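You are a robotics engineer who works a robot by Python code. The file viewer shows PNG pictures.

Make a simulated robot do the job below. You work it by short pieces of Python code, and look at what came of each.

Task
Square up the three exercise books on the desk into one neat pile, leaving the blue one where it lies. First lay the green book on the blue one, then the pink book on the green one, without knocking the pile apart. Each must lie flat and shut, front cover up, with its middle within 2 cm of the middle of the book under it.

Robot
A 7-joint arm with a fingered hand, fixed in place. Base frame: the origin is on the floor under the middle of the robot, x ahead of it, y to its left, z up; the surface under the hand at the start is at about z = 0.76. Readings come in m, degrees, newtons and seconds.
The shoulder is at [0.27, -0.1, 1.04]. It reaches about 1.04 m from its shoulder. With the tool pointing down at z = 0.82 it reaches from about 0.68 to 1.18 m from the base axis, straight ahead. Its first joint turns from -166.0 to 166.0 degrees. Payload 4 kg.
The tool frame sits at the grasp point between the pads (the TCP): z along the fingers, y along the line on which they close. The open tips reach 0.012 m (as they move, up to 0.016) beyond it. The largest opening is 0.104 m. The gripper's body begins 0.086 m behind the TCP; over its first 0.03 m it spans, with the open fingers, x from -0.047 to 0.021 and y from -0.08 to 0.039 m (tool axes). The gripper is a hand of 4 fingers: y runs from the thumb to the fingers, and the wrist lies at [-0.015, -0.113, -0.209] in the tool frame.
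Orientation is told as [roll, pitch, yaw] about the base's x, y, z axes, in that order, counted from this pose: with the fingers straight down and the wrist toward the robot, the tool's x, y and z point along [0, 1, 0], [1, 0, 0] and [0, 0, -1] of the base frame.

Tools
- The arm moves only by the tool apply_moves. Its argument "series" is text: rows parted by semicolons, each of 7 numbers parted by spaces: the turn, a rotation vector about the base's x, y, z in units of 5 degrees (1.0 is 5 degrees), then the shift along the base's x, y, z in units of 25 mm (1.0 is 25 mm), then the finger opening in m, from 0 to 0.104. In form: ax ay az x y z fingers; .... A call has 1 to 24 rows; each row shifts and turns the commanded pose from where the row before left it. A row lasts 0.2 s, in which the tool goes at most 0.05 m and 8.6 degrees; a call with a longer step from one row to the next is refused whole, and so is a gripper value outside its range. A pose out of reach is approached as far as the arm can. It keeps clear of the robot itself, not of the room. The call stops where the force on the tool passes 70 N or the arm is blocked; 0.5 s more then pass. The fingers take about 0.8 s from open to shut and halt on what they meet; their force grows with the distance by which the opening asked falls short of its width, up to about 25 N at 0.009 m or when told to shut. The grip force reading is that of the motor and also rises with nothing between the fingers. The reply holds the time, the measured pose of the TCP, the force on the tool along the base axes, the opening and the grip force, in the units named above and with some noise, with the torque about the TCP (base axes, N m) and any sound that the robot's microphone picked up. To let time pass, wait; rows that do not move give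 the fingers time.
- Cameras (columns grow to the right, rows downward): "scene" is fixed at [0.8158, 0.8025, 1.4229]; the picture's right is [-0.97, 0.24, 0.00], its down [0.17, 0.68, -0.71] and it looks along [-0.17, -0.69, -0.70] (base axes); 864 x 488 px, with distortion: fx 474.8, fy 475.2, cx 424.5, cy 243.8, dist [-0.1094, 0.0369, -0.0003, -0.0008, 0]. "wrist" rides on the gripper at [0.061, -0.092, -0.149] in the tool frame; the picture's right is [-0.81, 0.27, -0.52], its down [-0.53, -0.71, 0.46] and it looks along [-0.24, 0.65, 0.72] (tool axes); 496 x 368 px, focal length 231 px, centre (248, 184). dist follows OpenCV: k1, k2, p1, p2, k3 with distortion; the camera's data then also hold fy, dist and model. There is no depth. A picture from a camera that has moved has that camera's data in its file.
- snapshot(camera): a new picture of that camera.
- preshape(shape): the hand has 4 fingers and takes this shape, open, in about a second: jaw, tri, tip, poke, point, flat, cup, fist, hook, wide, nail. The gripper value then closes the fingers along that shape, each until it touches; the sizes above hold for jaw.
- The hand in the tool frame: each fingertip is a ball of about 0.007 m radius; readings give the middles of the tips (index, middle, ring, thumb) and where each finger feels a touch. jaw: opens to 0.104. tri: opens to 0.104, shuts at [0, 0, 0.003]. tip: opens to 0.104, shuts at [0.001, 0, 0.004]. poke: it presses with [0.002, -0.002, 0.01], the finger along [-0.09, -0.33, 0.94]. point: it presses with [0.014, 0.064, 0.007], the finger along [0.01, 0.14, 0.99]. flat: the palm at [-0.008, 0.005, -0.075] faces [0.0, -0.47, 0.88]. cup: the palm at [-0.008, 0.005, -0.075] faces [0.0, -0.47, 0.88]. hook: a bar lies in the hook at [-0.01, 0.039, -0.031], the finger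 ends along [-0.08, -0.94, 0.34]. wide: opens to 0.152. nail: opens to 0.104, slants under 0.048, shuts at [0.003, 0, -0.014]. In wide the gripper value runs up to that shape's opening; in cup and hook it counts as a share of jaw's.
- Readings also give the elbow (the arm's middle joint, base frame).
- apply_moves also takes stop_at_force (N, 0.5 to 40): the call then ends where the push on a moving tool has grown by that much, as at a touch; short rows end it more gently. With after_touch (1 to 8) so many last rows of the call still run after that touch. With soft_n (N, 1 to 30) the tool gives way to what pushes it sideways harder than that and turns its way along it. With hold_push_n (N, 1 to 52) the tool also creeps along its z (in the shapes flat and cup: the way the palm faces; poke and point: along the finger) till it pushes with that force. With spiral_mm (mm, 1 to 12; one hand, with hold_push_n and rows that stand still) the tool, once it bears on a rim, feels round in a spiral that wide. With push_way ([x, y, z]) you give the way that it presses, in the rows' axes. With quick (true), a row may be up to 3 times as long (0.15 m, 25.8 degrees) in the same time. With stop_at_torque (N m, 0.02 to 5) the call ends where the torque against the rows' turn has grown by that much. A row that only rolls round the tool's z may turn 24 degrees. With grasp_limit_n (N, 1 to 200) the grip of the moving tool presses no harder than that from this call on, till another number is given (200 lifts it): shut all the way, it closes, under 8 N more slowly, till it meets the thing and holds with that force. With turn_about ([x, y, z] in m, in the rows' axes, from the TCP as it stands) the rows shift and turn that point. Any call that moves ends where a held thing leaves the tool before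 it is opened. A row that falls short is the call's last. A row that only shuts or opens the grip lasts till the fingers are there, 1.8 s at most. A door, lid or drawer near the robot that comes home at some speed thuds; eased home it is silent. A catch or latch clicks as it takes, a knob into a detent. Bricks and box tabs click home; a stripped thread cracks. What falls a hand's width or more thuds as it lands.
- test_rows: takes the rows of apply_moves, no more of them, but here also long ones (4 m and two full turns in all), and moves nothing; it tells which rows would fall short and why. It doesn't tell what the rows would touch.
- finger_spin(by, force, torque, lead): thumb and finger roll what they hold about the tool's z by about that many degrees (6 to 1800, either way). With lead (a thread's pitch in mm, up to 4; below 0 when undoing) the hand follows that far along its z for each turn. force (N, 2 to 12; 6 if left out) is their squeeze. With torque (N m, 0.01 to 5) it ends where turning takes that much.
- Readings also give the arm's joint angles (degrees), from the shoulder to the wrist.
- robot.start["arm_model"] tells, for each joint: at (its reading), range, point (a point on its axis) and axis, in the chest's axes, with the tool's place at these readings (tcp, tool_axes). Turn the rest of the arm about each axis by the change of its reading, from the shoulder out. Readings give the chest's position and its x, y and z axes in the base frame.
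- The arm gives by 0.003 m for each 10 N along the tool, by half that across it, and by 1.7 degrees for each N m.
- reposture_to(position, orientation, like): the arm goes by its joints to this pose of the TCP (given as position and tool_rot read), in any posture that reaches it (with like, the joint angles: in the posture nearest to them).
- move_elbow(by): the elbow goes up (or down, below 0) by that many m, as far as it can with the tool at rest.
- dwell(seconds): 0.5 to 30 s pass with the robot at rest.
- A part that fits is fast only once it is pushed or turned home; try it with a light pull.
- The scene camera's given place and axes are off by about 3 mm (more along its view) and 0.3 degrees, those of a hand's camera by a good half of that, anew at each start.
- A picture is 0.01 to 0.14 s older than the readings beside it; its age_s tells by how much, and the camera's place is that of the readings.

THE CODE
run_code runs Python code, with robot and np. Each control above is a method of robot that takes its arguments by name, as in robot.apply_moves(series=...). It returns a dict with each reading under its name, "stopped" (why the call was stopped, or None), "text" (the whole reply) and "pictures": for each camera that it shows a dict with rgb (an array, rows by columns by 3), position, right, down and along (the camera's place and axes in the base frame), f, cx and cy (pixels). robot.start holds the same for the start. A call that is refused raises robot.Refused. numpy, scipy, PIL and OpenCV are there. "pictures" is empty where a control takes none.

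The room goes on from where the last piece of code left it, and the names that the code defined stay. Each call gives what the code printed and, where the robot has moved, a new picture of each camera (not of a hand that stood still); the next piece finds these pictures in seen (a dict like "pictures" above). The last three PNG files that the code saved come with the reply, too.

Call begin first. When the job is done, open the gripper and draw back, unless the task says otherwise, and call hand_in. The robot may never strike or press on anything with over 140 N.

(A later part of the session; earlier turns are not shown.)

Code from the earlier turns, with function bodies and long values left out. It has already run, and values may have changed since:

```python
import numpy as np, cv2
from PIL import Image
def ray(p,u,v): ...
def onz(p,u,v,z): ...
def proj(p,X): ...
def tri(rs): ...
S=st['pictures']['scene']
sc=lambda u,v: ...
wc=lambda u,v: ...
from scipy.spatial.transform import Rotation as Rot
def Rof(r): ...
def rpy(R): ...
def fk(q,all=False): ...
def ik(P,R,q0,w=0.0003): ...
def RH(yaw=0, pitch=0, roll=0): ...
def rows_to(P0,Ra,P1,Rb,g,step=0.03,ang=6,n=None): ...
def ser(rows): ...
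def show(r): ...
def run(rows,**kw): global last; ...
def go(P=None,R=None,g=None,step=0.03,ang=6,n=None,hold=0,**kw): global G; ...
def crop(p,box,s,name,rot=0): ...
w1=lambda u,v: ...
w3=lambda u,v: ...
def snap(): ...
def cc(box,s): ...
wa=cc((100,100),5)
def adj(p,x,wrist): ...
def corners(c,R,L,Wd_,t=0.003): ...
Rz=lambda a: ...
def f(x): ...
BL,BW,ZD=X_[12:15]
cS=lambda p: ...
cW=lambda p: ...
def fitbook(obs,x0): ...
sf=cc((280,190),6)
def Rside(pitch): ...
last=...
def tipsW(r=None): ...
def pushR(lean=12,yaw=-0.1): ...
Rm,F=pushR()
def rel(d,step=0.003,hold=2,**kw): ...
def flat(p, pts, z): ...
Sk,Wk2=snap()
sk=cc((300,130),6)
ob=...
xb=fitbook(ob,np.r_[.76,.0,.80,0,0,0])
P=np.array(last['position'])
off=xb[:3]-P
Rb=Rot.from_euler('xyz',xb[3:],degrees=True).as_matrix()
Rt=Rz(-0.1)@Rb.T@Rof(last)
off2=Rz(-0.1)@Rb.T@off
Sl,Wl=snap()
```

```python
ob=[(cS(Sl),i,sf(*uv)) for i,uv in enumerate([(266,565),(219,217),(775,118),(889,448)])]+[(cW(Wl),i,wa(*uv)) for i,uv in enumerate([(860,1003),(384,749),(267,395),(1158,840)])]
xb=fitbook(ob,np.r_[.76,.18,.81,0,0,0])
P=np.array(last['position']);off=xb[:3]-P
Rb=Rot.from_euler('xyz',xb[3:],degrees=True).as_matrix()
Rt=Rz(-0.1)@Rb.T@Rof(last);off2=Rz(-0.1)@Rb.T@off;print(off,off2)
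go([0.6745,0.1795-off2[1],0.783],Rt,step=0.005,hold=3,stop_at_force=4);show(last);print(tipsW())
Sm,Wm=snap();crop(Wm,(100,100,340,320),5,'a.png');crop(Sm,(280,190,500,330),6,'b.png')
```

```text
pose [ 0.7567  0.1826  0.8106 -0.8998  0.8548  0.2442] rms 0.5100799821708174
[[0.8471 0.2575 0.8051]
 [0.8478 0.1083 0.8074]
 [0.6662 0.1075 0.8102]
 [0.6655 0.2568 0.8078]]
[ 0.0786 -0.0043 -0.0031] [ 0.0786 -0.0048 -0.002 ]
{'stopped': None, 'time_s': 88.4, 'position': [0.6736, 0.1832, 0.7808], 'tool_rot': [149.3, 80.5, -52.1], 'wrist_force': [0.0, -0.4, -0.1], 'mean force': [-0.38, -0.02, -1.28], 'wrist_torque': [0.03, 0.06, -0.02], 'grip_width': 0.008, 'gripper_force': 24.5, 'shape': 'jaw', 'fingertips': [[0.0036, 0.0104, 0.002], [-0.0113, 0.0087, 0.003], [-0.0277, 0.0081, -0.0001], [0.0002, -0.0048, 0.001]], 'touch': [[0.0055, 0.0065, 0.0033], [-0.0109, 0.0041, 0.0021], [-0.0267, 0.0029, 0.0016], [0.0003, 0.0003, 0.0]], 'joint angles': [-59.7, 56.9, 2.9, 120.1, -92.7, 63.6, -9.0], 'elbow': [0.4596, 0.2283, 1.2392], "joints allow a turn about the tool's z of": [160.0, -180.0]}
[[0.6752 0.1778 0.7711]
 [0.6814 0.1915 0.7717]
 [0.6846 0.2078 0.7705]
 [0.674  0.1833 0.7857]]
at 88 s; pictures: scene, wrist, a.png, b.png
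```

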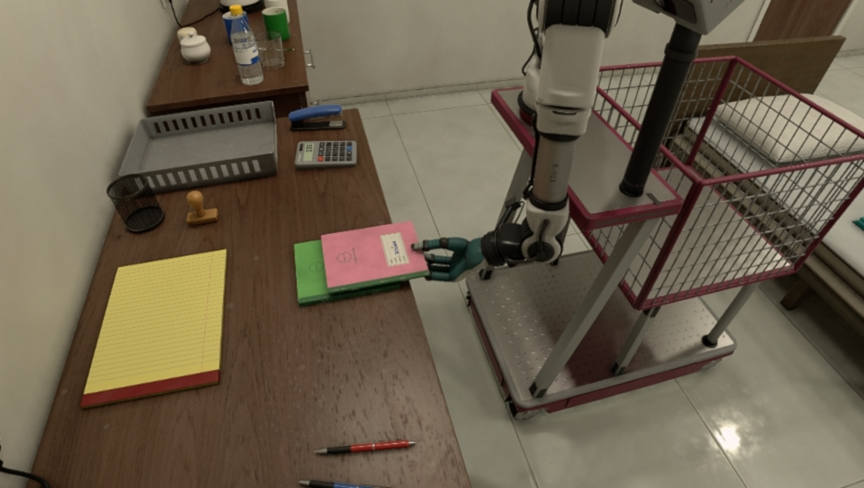

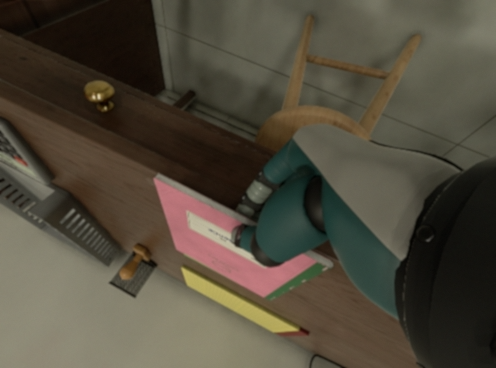

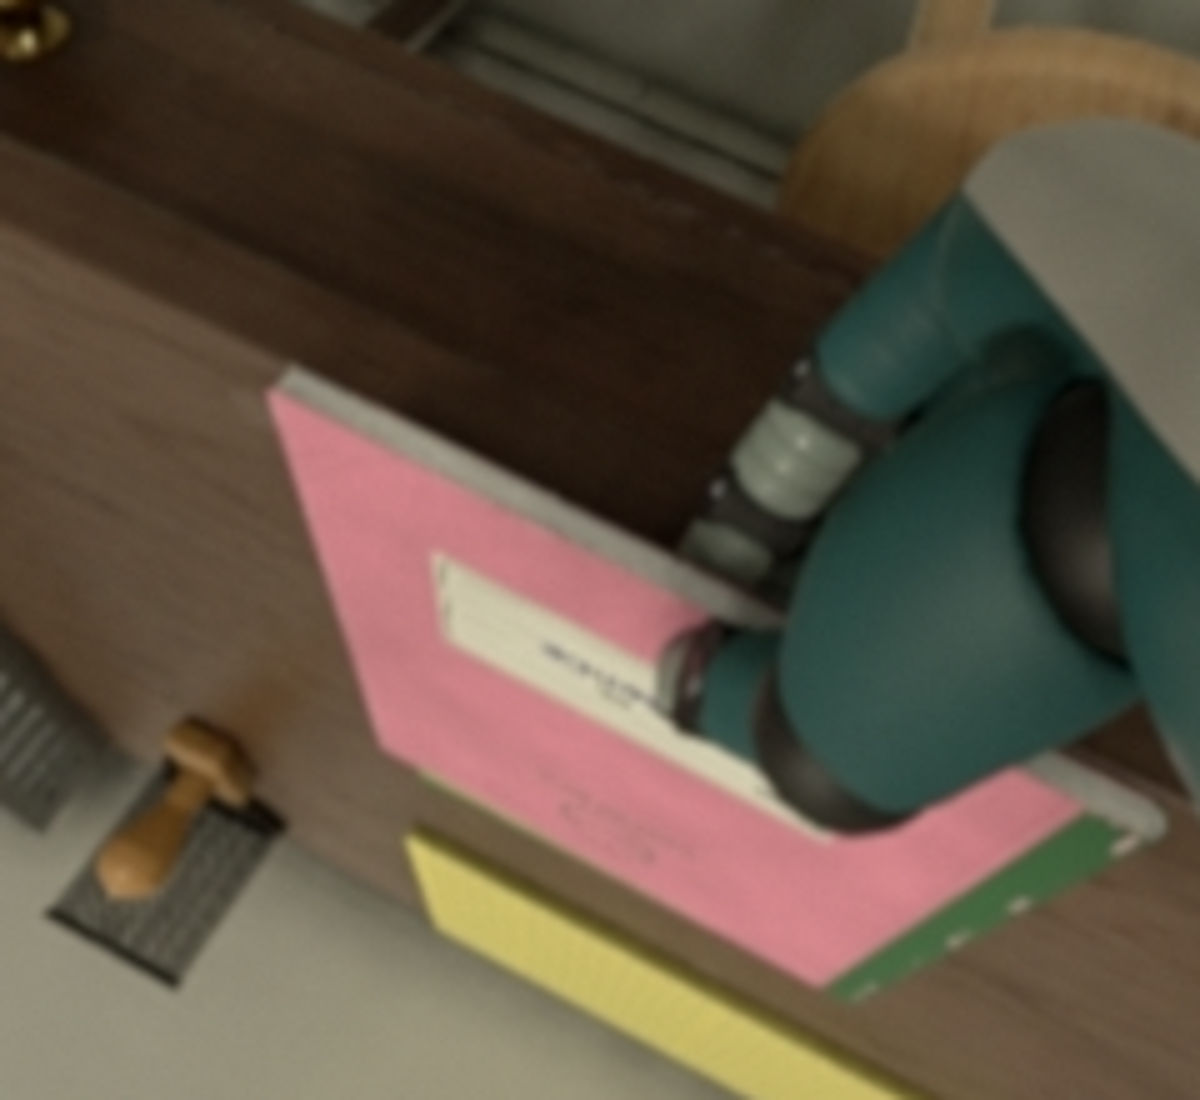

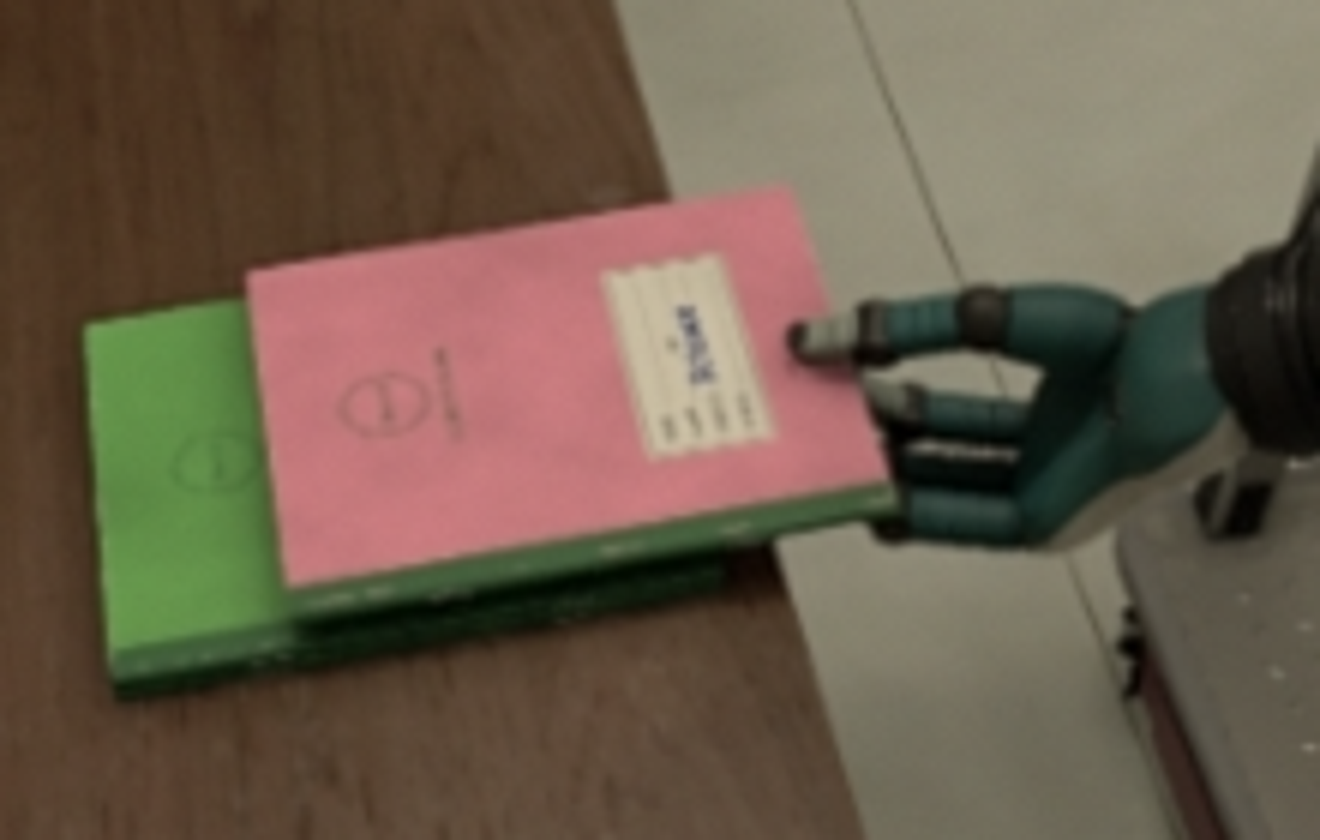

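```python
rel([0.001,0.001,-0.0035],step=0.001,hold=2,stop_at_force=2.5);show(last)
G=0.028
show(run([[0]*6+[g] for g in (0.0,0.004,0.008,0.012,0.016,0.02,0.024,0.028,0.028,0.028)]));print(tipsW())
Sm,Wm=snap();crop(Wm,(100,100,340,320),5,'a.png');crop(Sm,(280,190,500,330),6,'b.png')
```

```text
{'stopped': None, 'time_s': 89.9, 'position': [0.6748, 0.1842, 0.7781], 'tool_rot': [149.3, 80.6, -52.1], 'wrist_force': [0.0, 0.5, -1.3], 'mean force': [0.19, -0.01, -0.52], 'wrist_torque': [0.02, 0.08, 0.02], 'grip_width': 0.008, 'gripper_force': 24.5, 'shape': 'jaw', 'fingertips': [[0.0036, 0.0104, 0.002], [-0.0113, 0.0087, 0.003], [-0.0277, 0.0081, -0.0001], [0.0002, -0.0048, 0.001]], 'touch': [[0.005, 0.0071, 0.0026], [-0.011, 0.005, 0.0029], [-0.0269, 0.0027, 0.0008], [-0.0006, 0.0001, -0.0007]], 'joint angles': [-59.7, 57.5, 2.9, 119.6, -92.8, 63.6, -8.9], 'elbow': [0.4636, 0.2262, 1.2347], "joints allow a turn about the tool's z of": [160.0, -180.0]}
{'stopped': None, 'time_s': 92.2, 'position': [0.6748, 0.1842, 0.7784], 'tool_rot': [149.9, 80.5, -51.6], 'wrist_force': [0.3, -0.1, 0.1], 'mean force': [0.02, 0.16, -0.41], 'wrist_torque': [0.04, -0.01, -0.01], 'grip_width': 0.027, 'gripper_force': 0.0, 'shape': 'jaw', 'fingertips': [[0.0055, 0.0196, 0.0043], [-0.0117, 0.0216, 0.0046], [-0.0284, 0.0225, 0.0011], [0.0006, -0.021, 0.0034]], 'joint angles': [-59.7, 57.5, 2.9, 119.6, -92.8, 63.7, -8.8], 'elbow': [0.4551, 0.2263, 1.2333], "joints allow a turn about the tool's z of": [160.0, -180.0]}
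[[0.6787 0.175  0.7601]
 [0.6856 0.1906 0.7568]
 [0.6887 0.2072 0.754 ]
 [0.6756 0.1851 0.7996]]
at 92 s; pictures: scene, wrist, a.png, b.png
```

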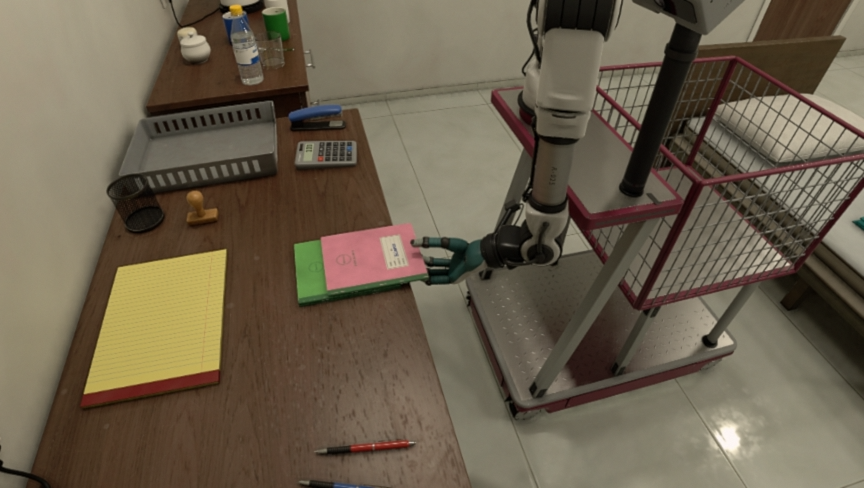

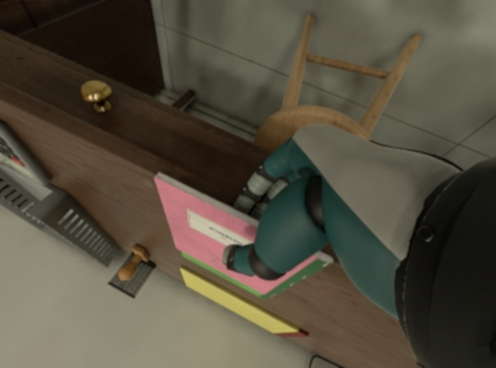

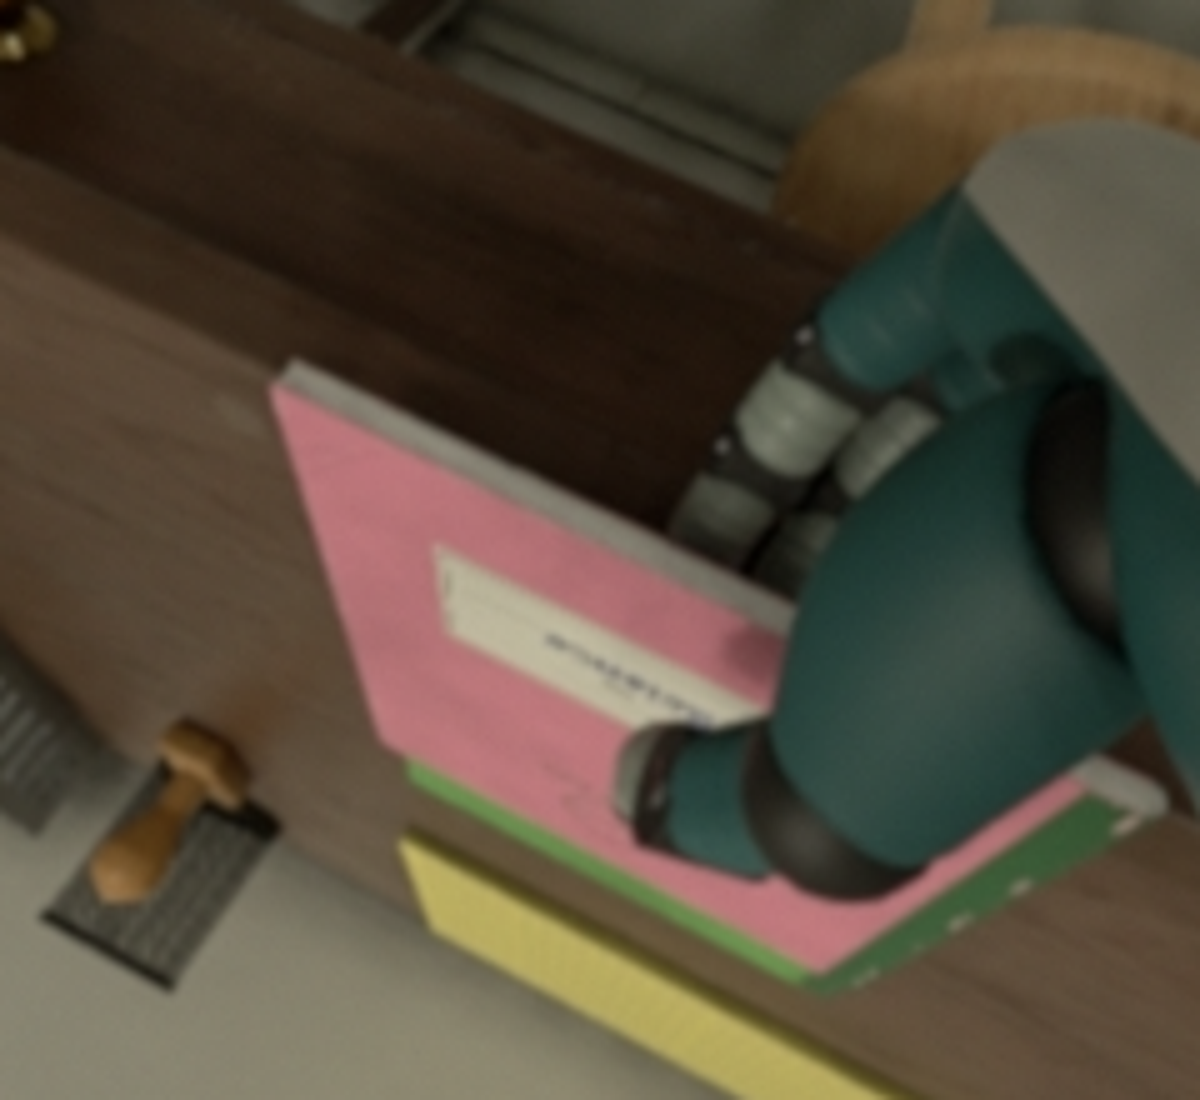

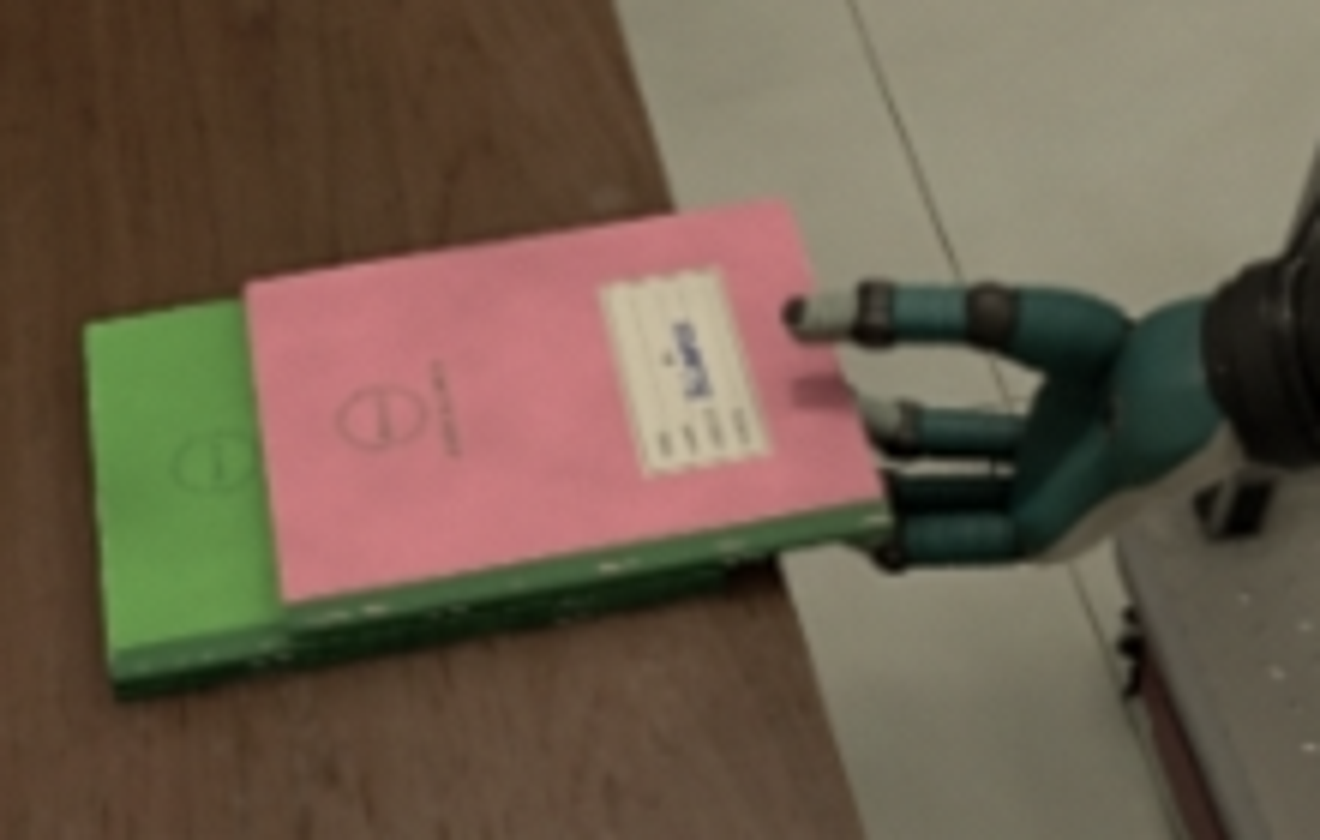

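```python
print('pink',flat(cS(Sm),{0:sf(285,630),1:sf(243,283),2:sf(785,200),3:sf(893,526)},ZD+.018))
rel([-0.045,0.004,-0.001],step=0.008,hold=0)
rel([0,0,0.11],step=0.03,hold=3)
go([0.63,0.177,0.89],Rm,g=0.104,ang=6,hold=3)
Rm,F=pushR();o=F@Rm.T;print(o);mid=(o[2]+o[3])/2
go(np.array([0.638,0.1795,0.79])-mid,Rm,step=0.015,hold=4);show(last);print(tipsW())
```

```text
pink [ 0.7555  0.1802 -0.7139]
[[-0.0199  0.0553  0.0008]
 [-0.003   0.06   -0.0041]
 [ 0.0136  0.0644 -0.0033]
 [ 0.0134 -0.0581 -0.0032]]
{'stopped': None, 'time_s': 103.2, 'position': [0.6249, 0.1773, 0.7942], 'tool_rot': [11.5, -2.4, 103.4], 'wrist_force': [1.2, -0.8, 0.8], 'mean force': [-0.13, -0.04, 0.0], 'wrist_torque': [0.01, 0.01, 0.03], 'grip_width': 0.0958, 'gripper_force': 0.0, 'shape': 'jaw', 'fingertips': [[0.0062, 0.0584, 0.003], [-0.0119, 0.0589, 0.0043], [-0.0286, 0.0594, 0.0], [0.0001, -0.0597, 0.0007]], 'joint angles': [19.5, 56.9, 52.9, 119.9, -3.8, 24.6, -77.0], 'elbow': [0.6275, -0.1931, 1.2501], "joints allow a turn about the tool's z of": [360.0, -170.0]}
[[0.6049 0.2326 0.7949]
 [0.6217 0.2373 0.7901]
 [0.6384 0.2418 0.791 ]
 [0.6385 0.1192 0.791 ]]
at 104 s; pictures: scene, wrist
```

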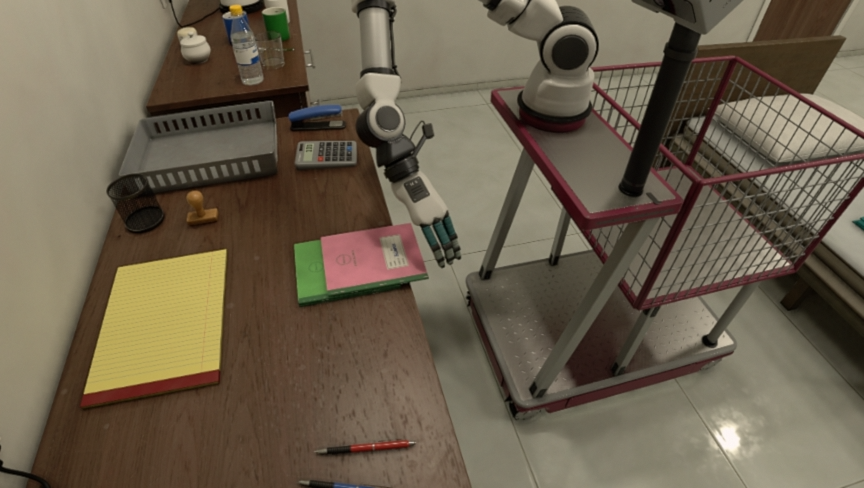

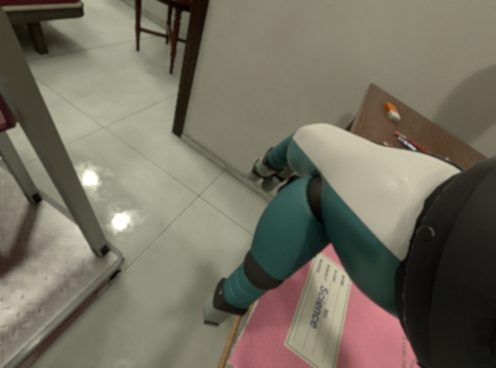

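```python
rel([0.008,-0.0005,0.7758-0.791],step=0.004,hold=3);print(tipsW())
T_=tipsW();zc=T_[2:,2].mean()
if abs(zc-0.7755)>0.001: rel([0.002,0,0.7755-zc],hold=3);print(tipsW())
rel([0.04,0,0],step=0.003,stop_at_force=4);show(last);print(tipsW())
Sn,Wn=snap();crop(Wn,(120,120,400,368),4.5,'a.png');crop(Sn,(280,190,500,330),6,'b.png')
```

```text
[[0.6128 0.2315 0.7804]
 [0.6296 0.2362 0.7755]
 [0.6462 0.2406 0.7763]
 [0.6462 0.1181 0.7762]]
{'stopped': None, 'time_s': 110.9, 'position': [0.6733, 0.1749, 0.7795], 'tool_rot': [11.7, -2.5, 103.3], 'wrist_force': [-0.6, -0.5, -0.1], 'mean force': [-0.2, -0.27, -0.52], 'wrist_torque': [-0.01, -0.01, 0.0], 'grip_width': 0.0958, 'gripper_force': 0.0, 'shape': 'jaw', 'fingertips': [[0.0062, 0.0584, 0.003], [-0.0119, 0.0589, 0.0043], [-0.0286, 0.0594, 0.0], [0.0009, -0.0605, 0.0014]], 'joint angles': [18.2, 60.6, 51.0, 111.5, -5.3, 29.8, -78.2], 'elbow': [0.642, -0.1899, 1.2288], "joints allow a turn about the tool's z of": [360.0, -160.0]}
[[0.6534 0.2302 0.7804]
 [0.6702 0.2349 0.7755]
 [0.6868 0.2393 0.7763]
 [0.6861 0.1159 0.7757]]
at 112 s; pictures: scene, wrist, a.png, b.png
```

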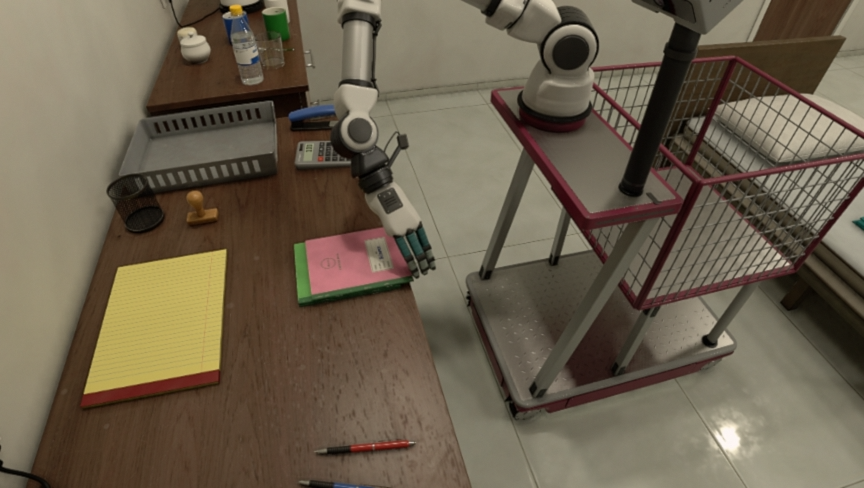

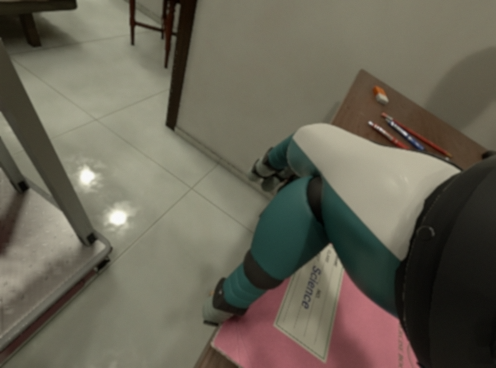

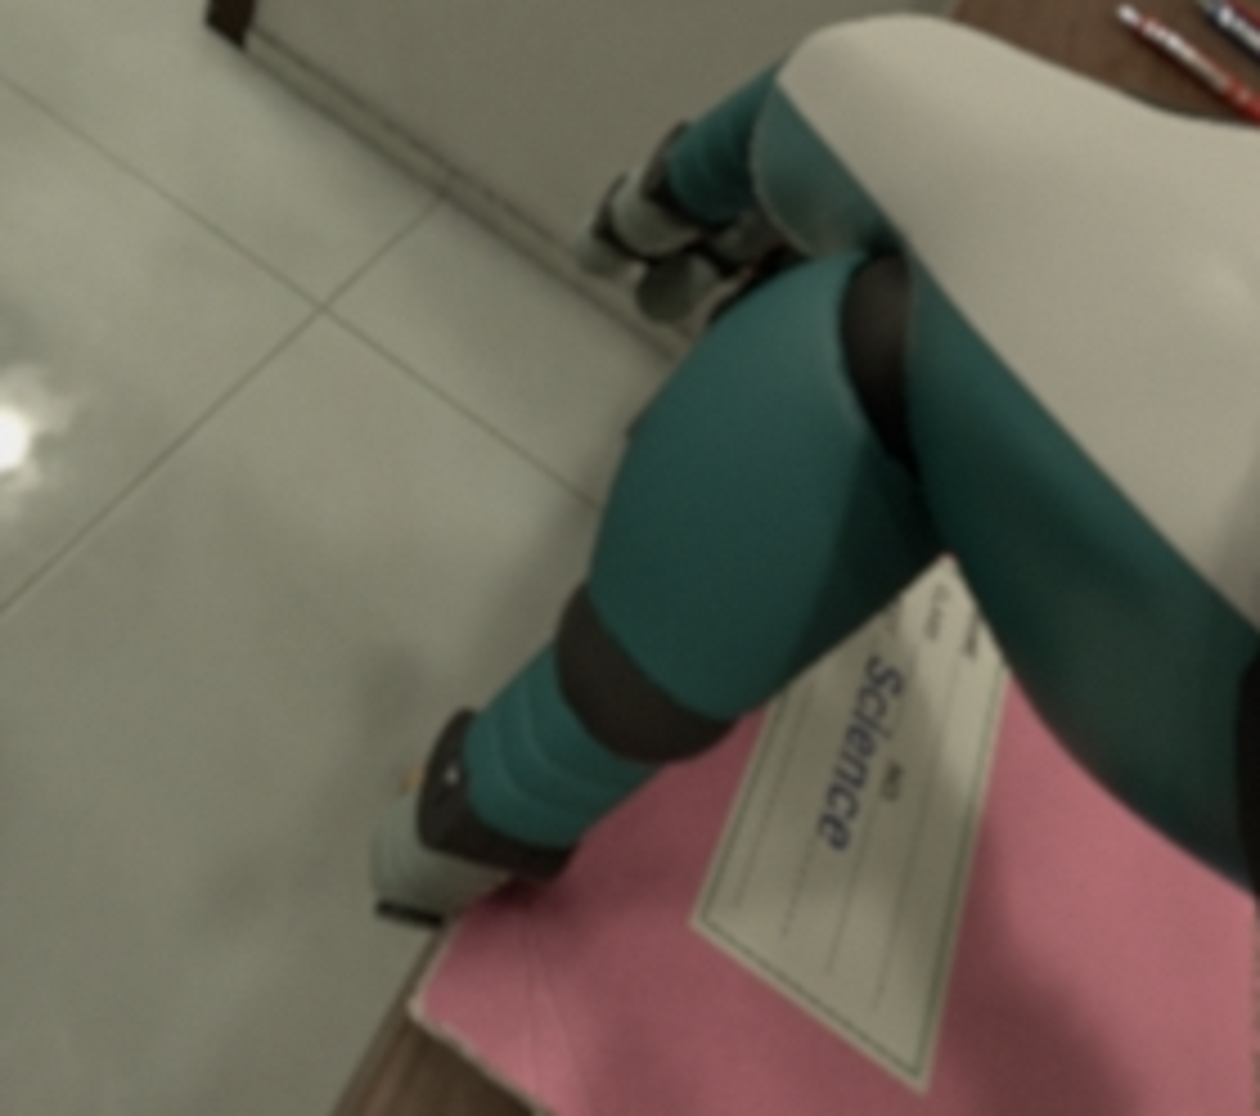

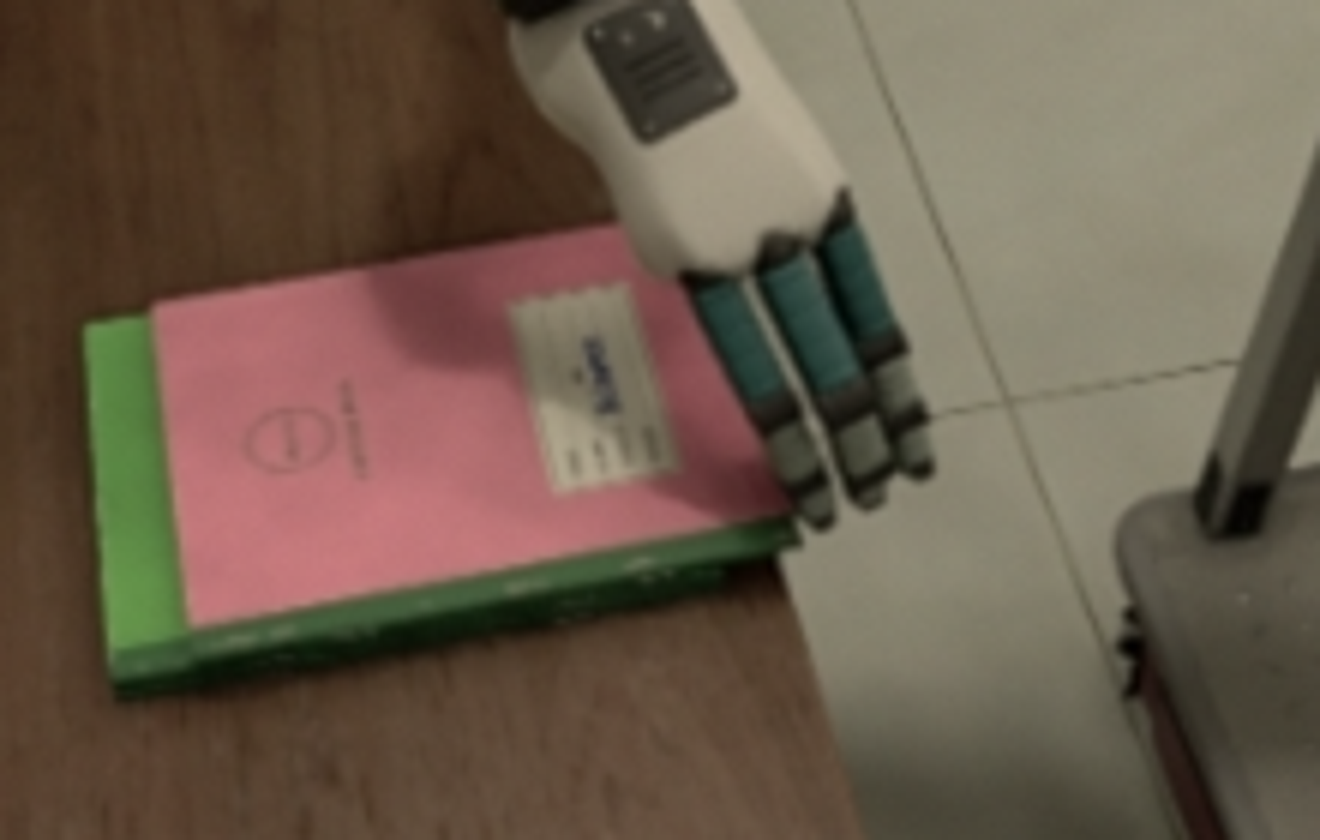

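```python
xp=flat(cS(Sn),{0:sf(190,653),1:sf(152,303),3:sf(802,536)},ZD+.018);print('pink',xp)
d=min(0.8080-xp[0],0.7108-tipsW()[2:,0].mean());print(d)
rel([d-0.005,0,0],step=0.0025,hold=0,stop_at_force=4)
rel([0.005,0,0],step=0.001,hold=3,stop_at_force=4);print(tipsW())
rel([-0.02,0,0],step=0.005,hold=0)
rel([-0.05,0,0.13],step=0.02,hold=2);show(last)
So,Wo=snap();crop(So,(280,200,420,320),9,'b.png')
```

```text
pink [0.7844 0.1802 0.4808]
0.023597717237068716
[[0.6766 0.2331 0.7797]
 [0.6934 0.2377 0.7748]
 [0.7101 0.2421 0.7756]
 [0.7091 0.1186 0.775 ]]
{'stopped': None, 'time_s': 122.1, 'position': [0.6275, 0.1742, 0.9084], 'tool_rot': [11.5, -2.4, 103.3], 'wrist_force': [0.7, 0.1, -0.8], 'mean force': [-0.46, -0.01, 0.37], 'wrist_torque': [0.0, -0.03, -0.01], 'grip_width': 0.0958, 'gripper_force': 0.0, 'shape': 'jaw', 'fingertips': [[0.0062, 0.0584, 0.003], [-0.0119, 0.0589, 0.0043], [-0.0286, 0.0594, 0.0], [-0.0001, -0.0594, 0.0018]], 'joint angles': [26.2, 45.8, 63.4, 119.3, 1.6, 35.4, -73.1], 'elbow': [0.5687, -0.2083, 1.3249], "joints allow a turn about the tool's z of": [70.0, -160.0]}
at 123 s; pictures: scene, wrist, b.png
```

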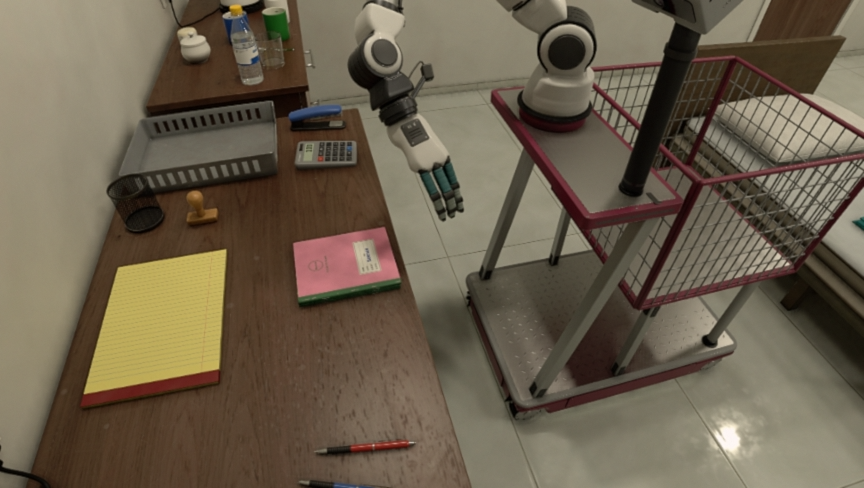

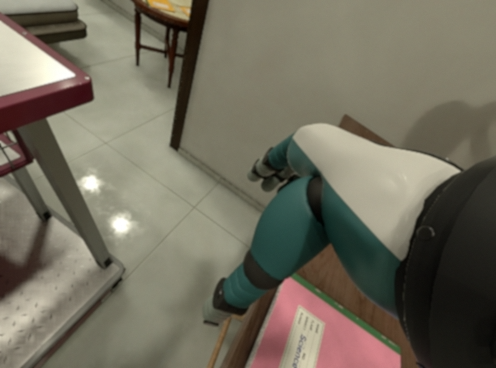

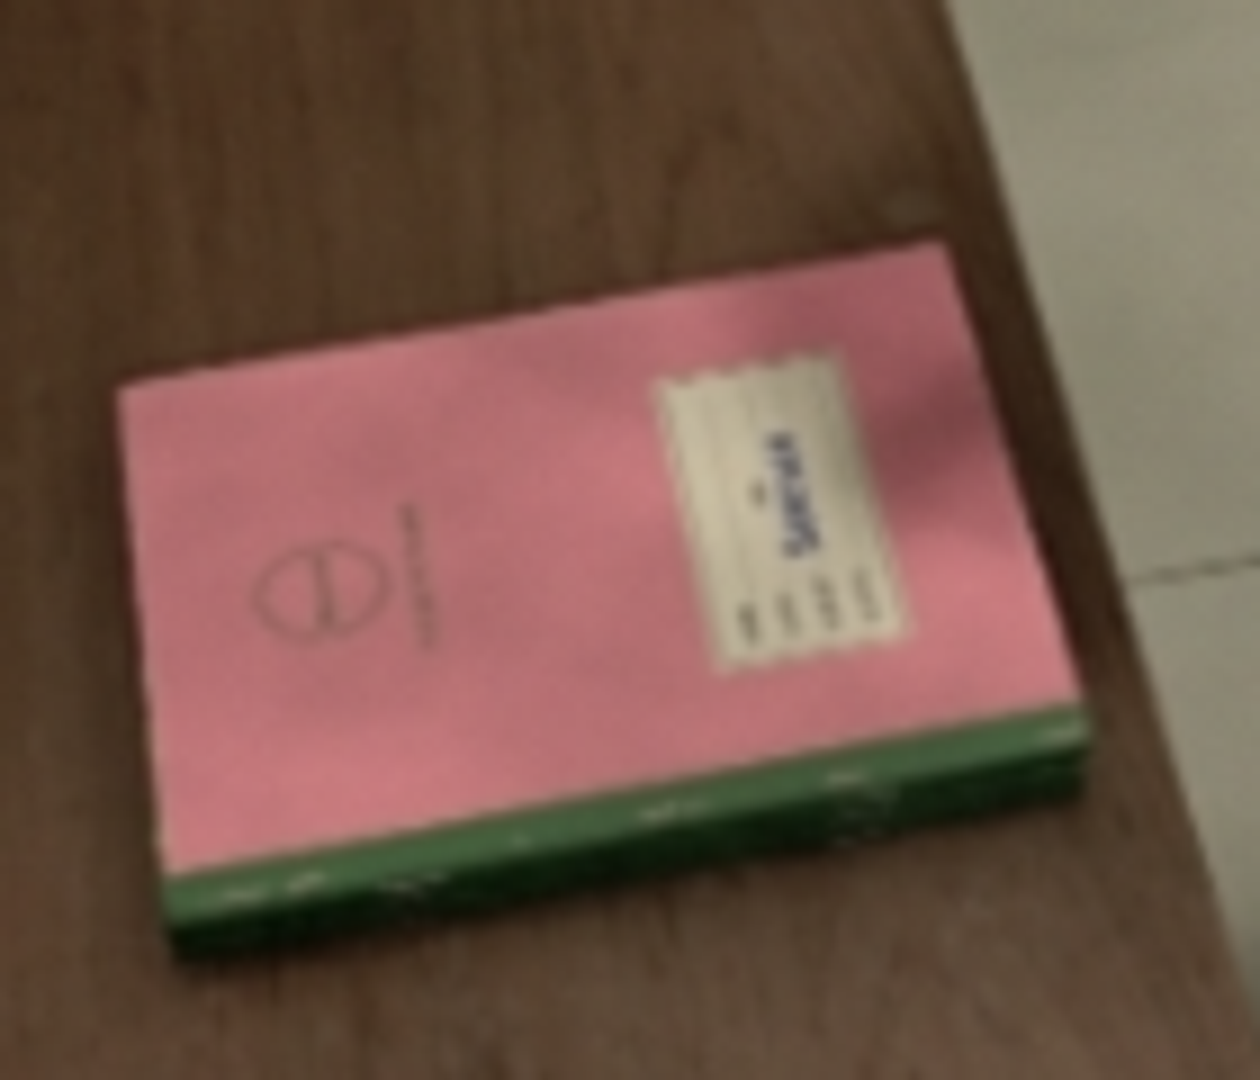

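```python
so=cc((280,200),9)
print('pink',flat(cS(So),{0:so(166,916),1:so(117,390),2:so(941,240),3:so(1090,738)},ZD+.018),' green 0.808 0.1795; blue 0.8086 0.1797')
last=robot.dwell(seconds=2)
Sz=robot.snapshot(camera='scene')['pictures']['scene']
dd=np.abs(cv2.GaussianBlur(Sz['rgb'].astype(float),(3,3),0)-cv2.GaussianBlur(S['rgb'].astype(float),(3,3),0))
Image.fromarray(np.clip(dd*4,0,255).astype(np.uint8)).save('a.png')
```

```text
pink [0.8078 0.181  0.9288]  green 0.808 0.1795; blue 0.8086 0.1797
at 128 s; pictures: scene, wrist, a.png
```

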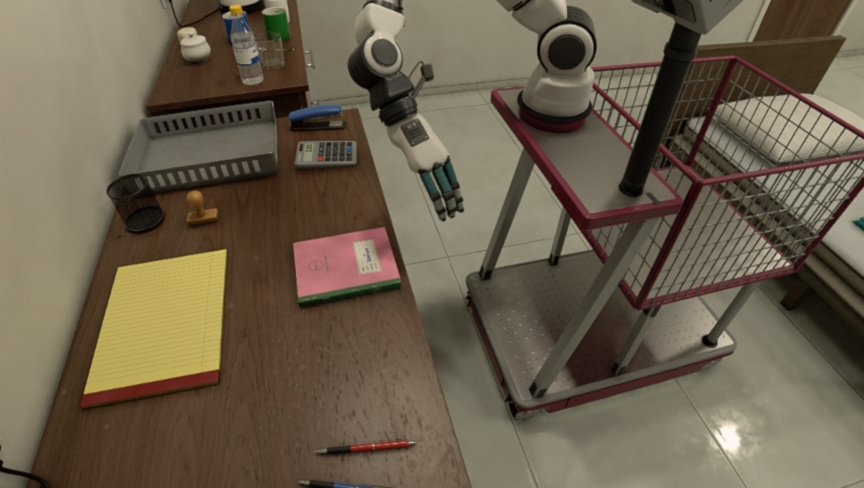

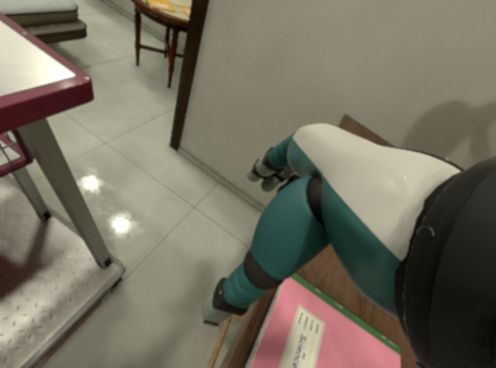

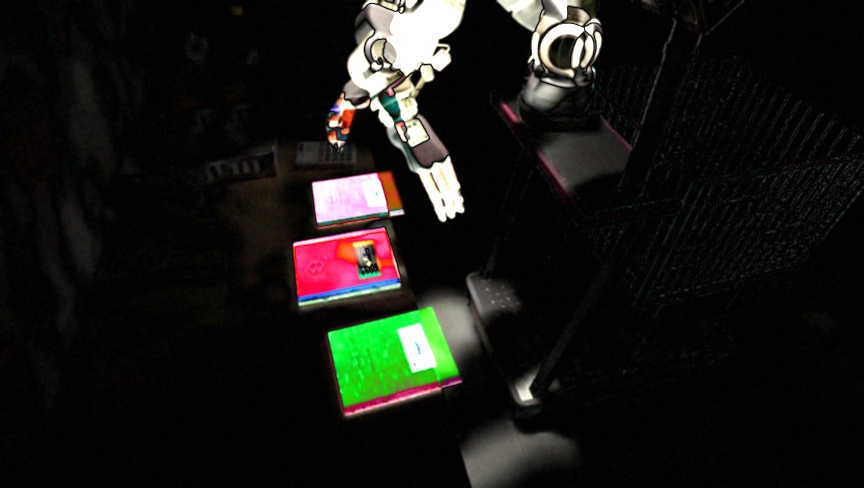

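Request:
hand_in()

```text
Handed in.
```

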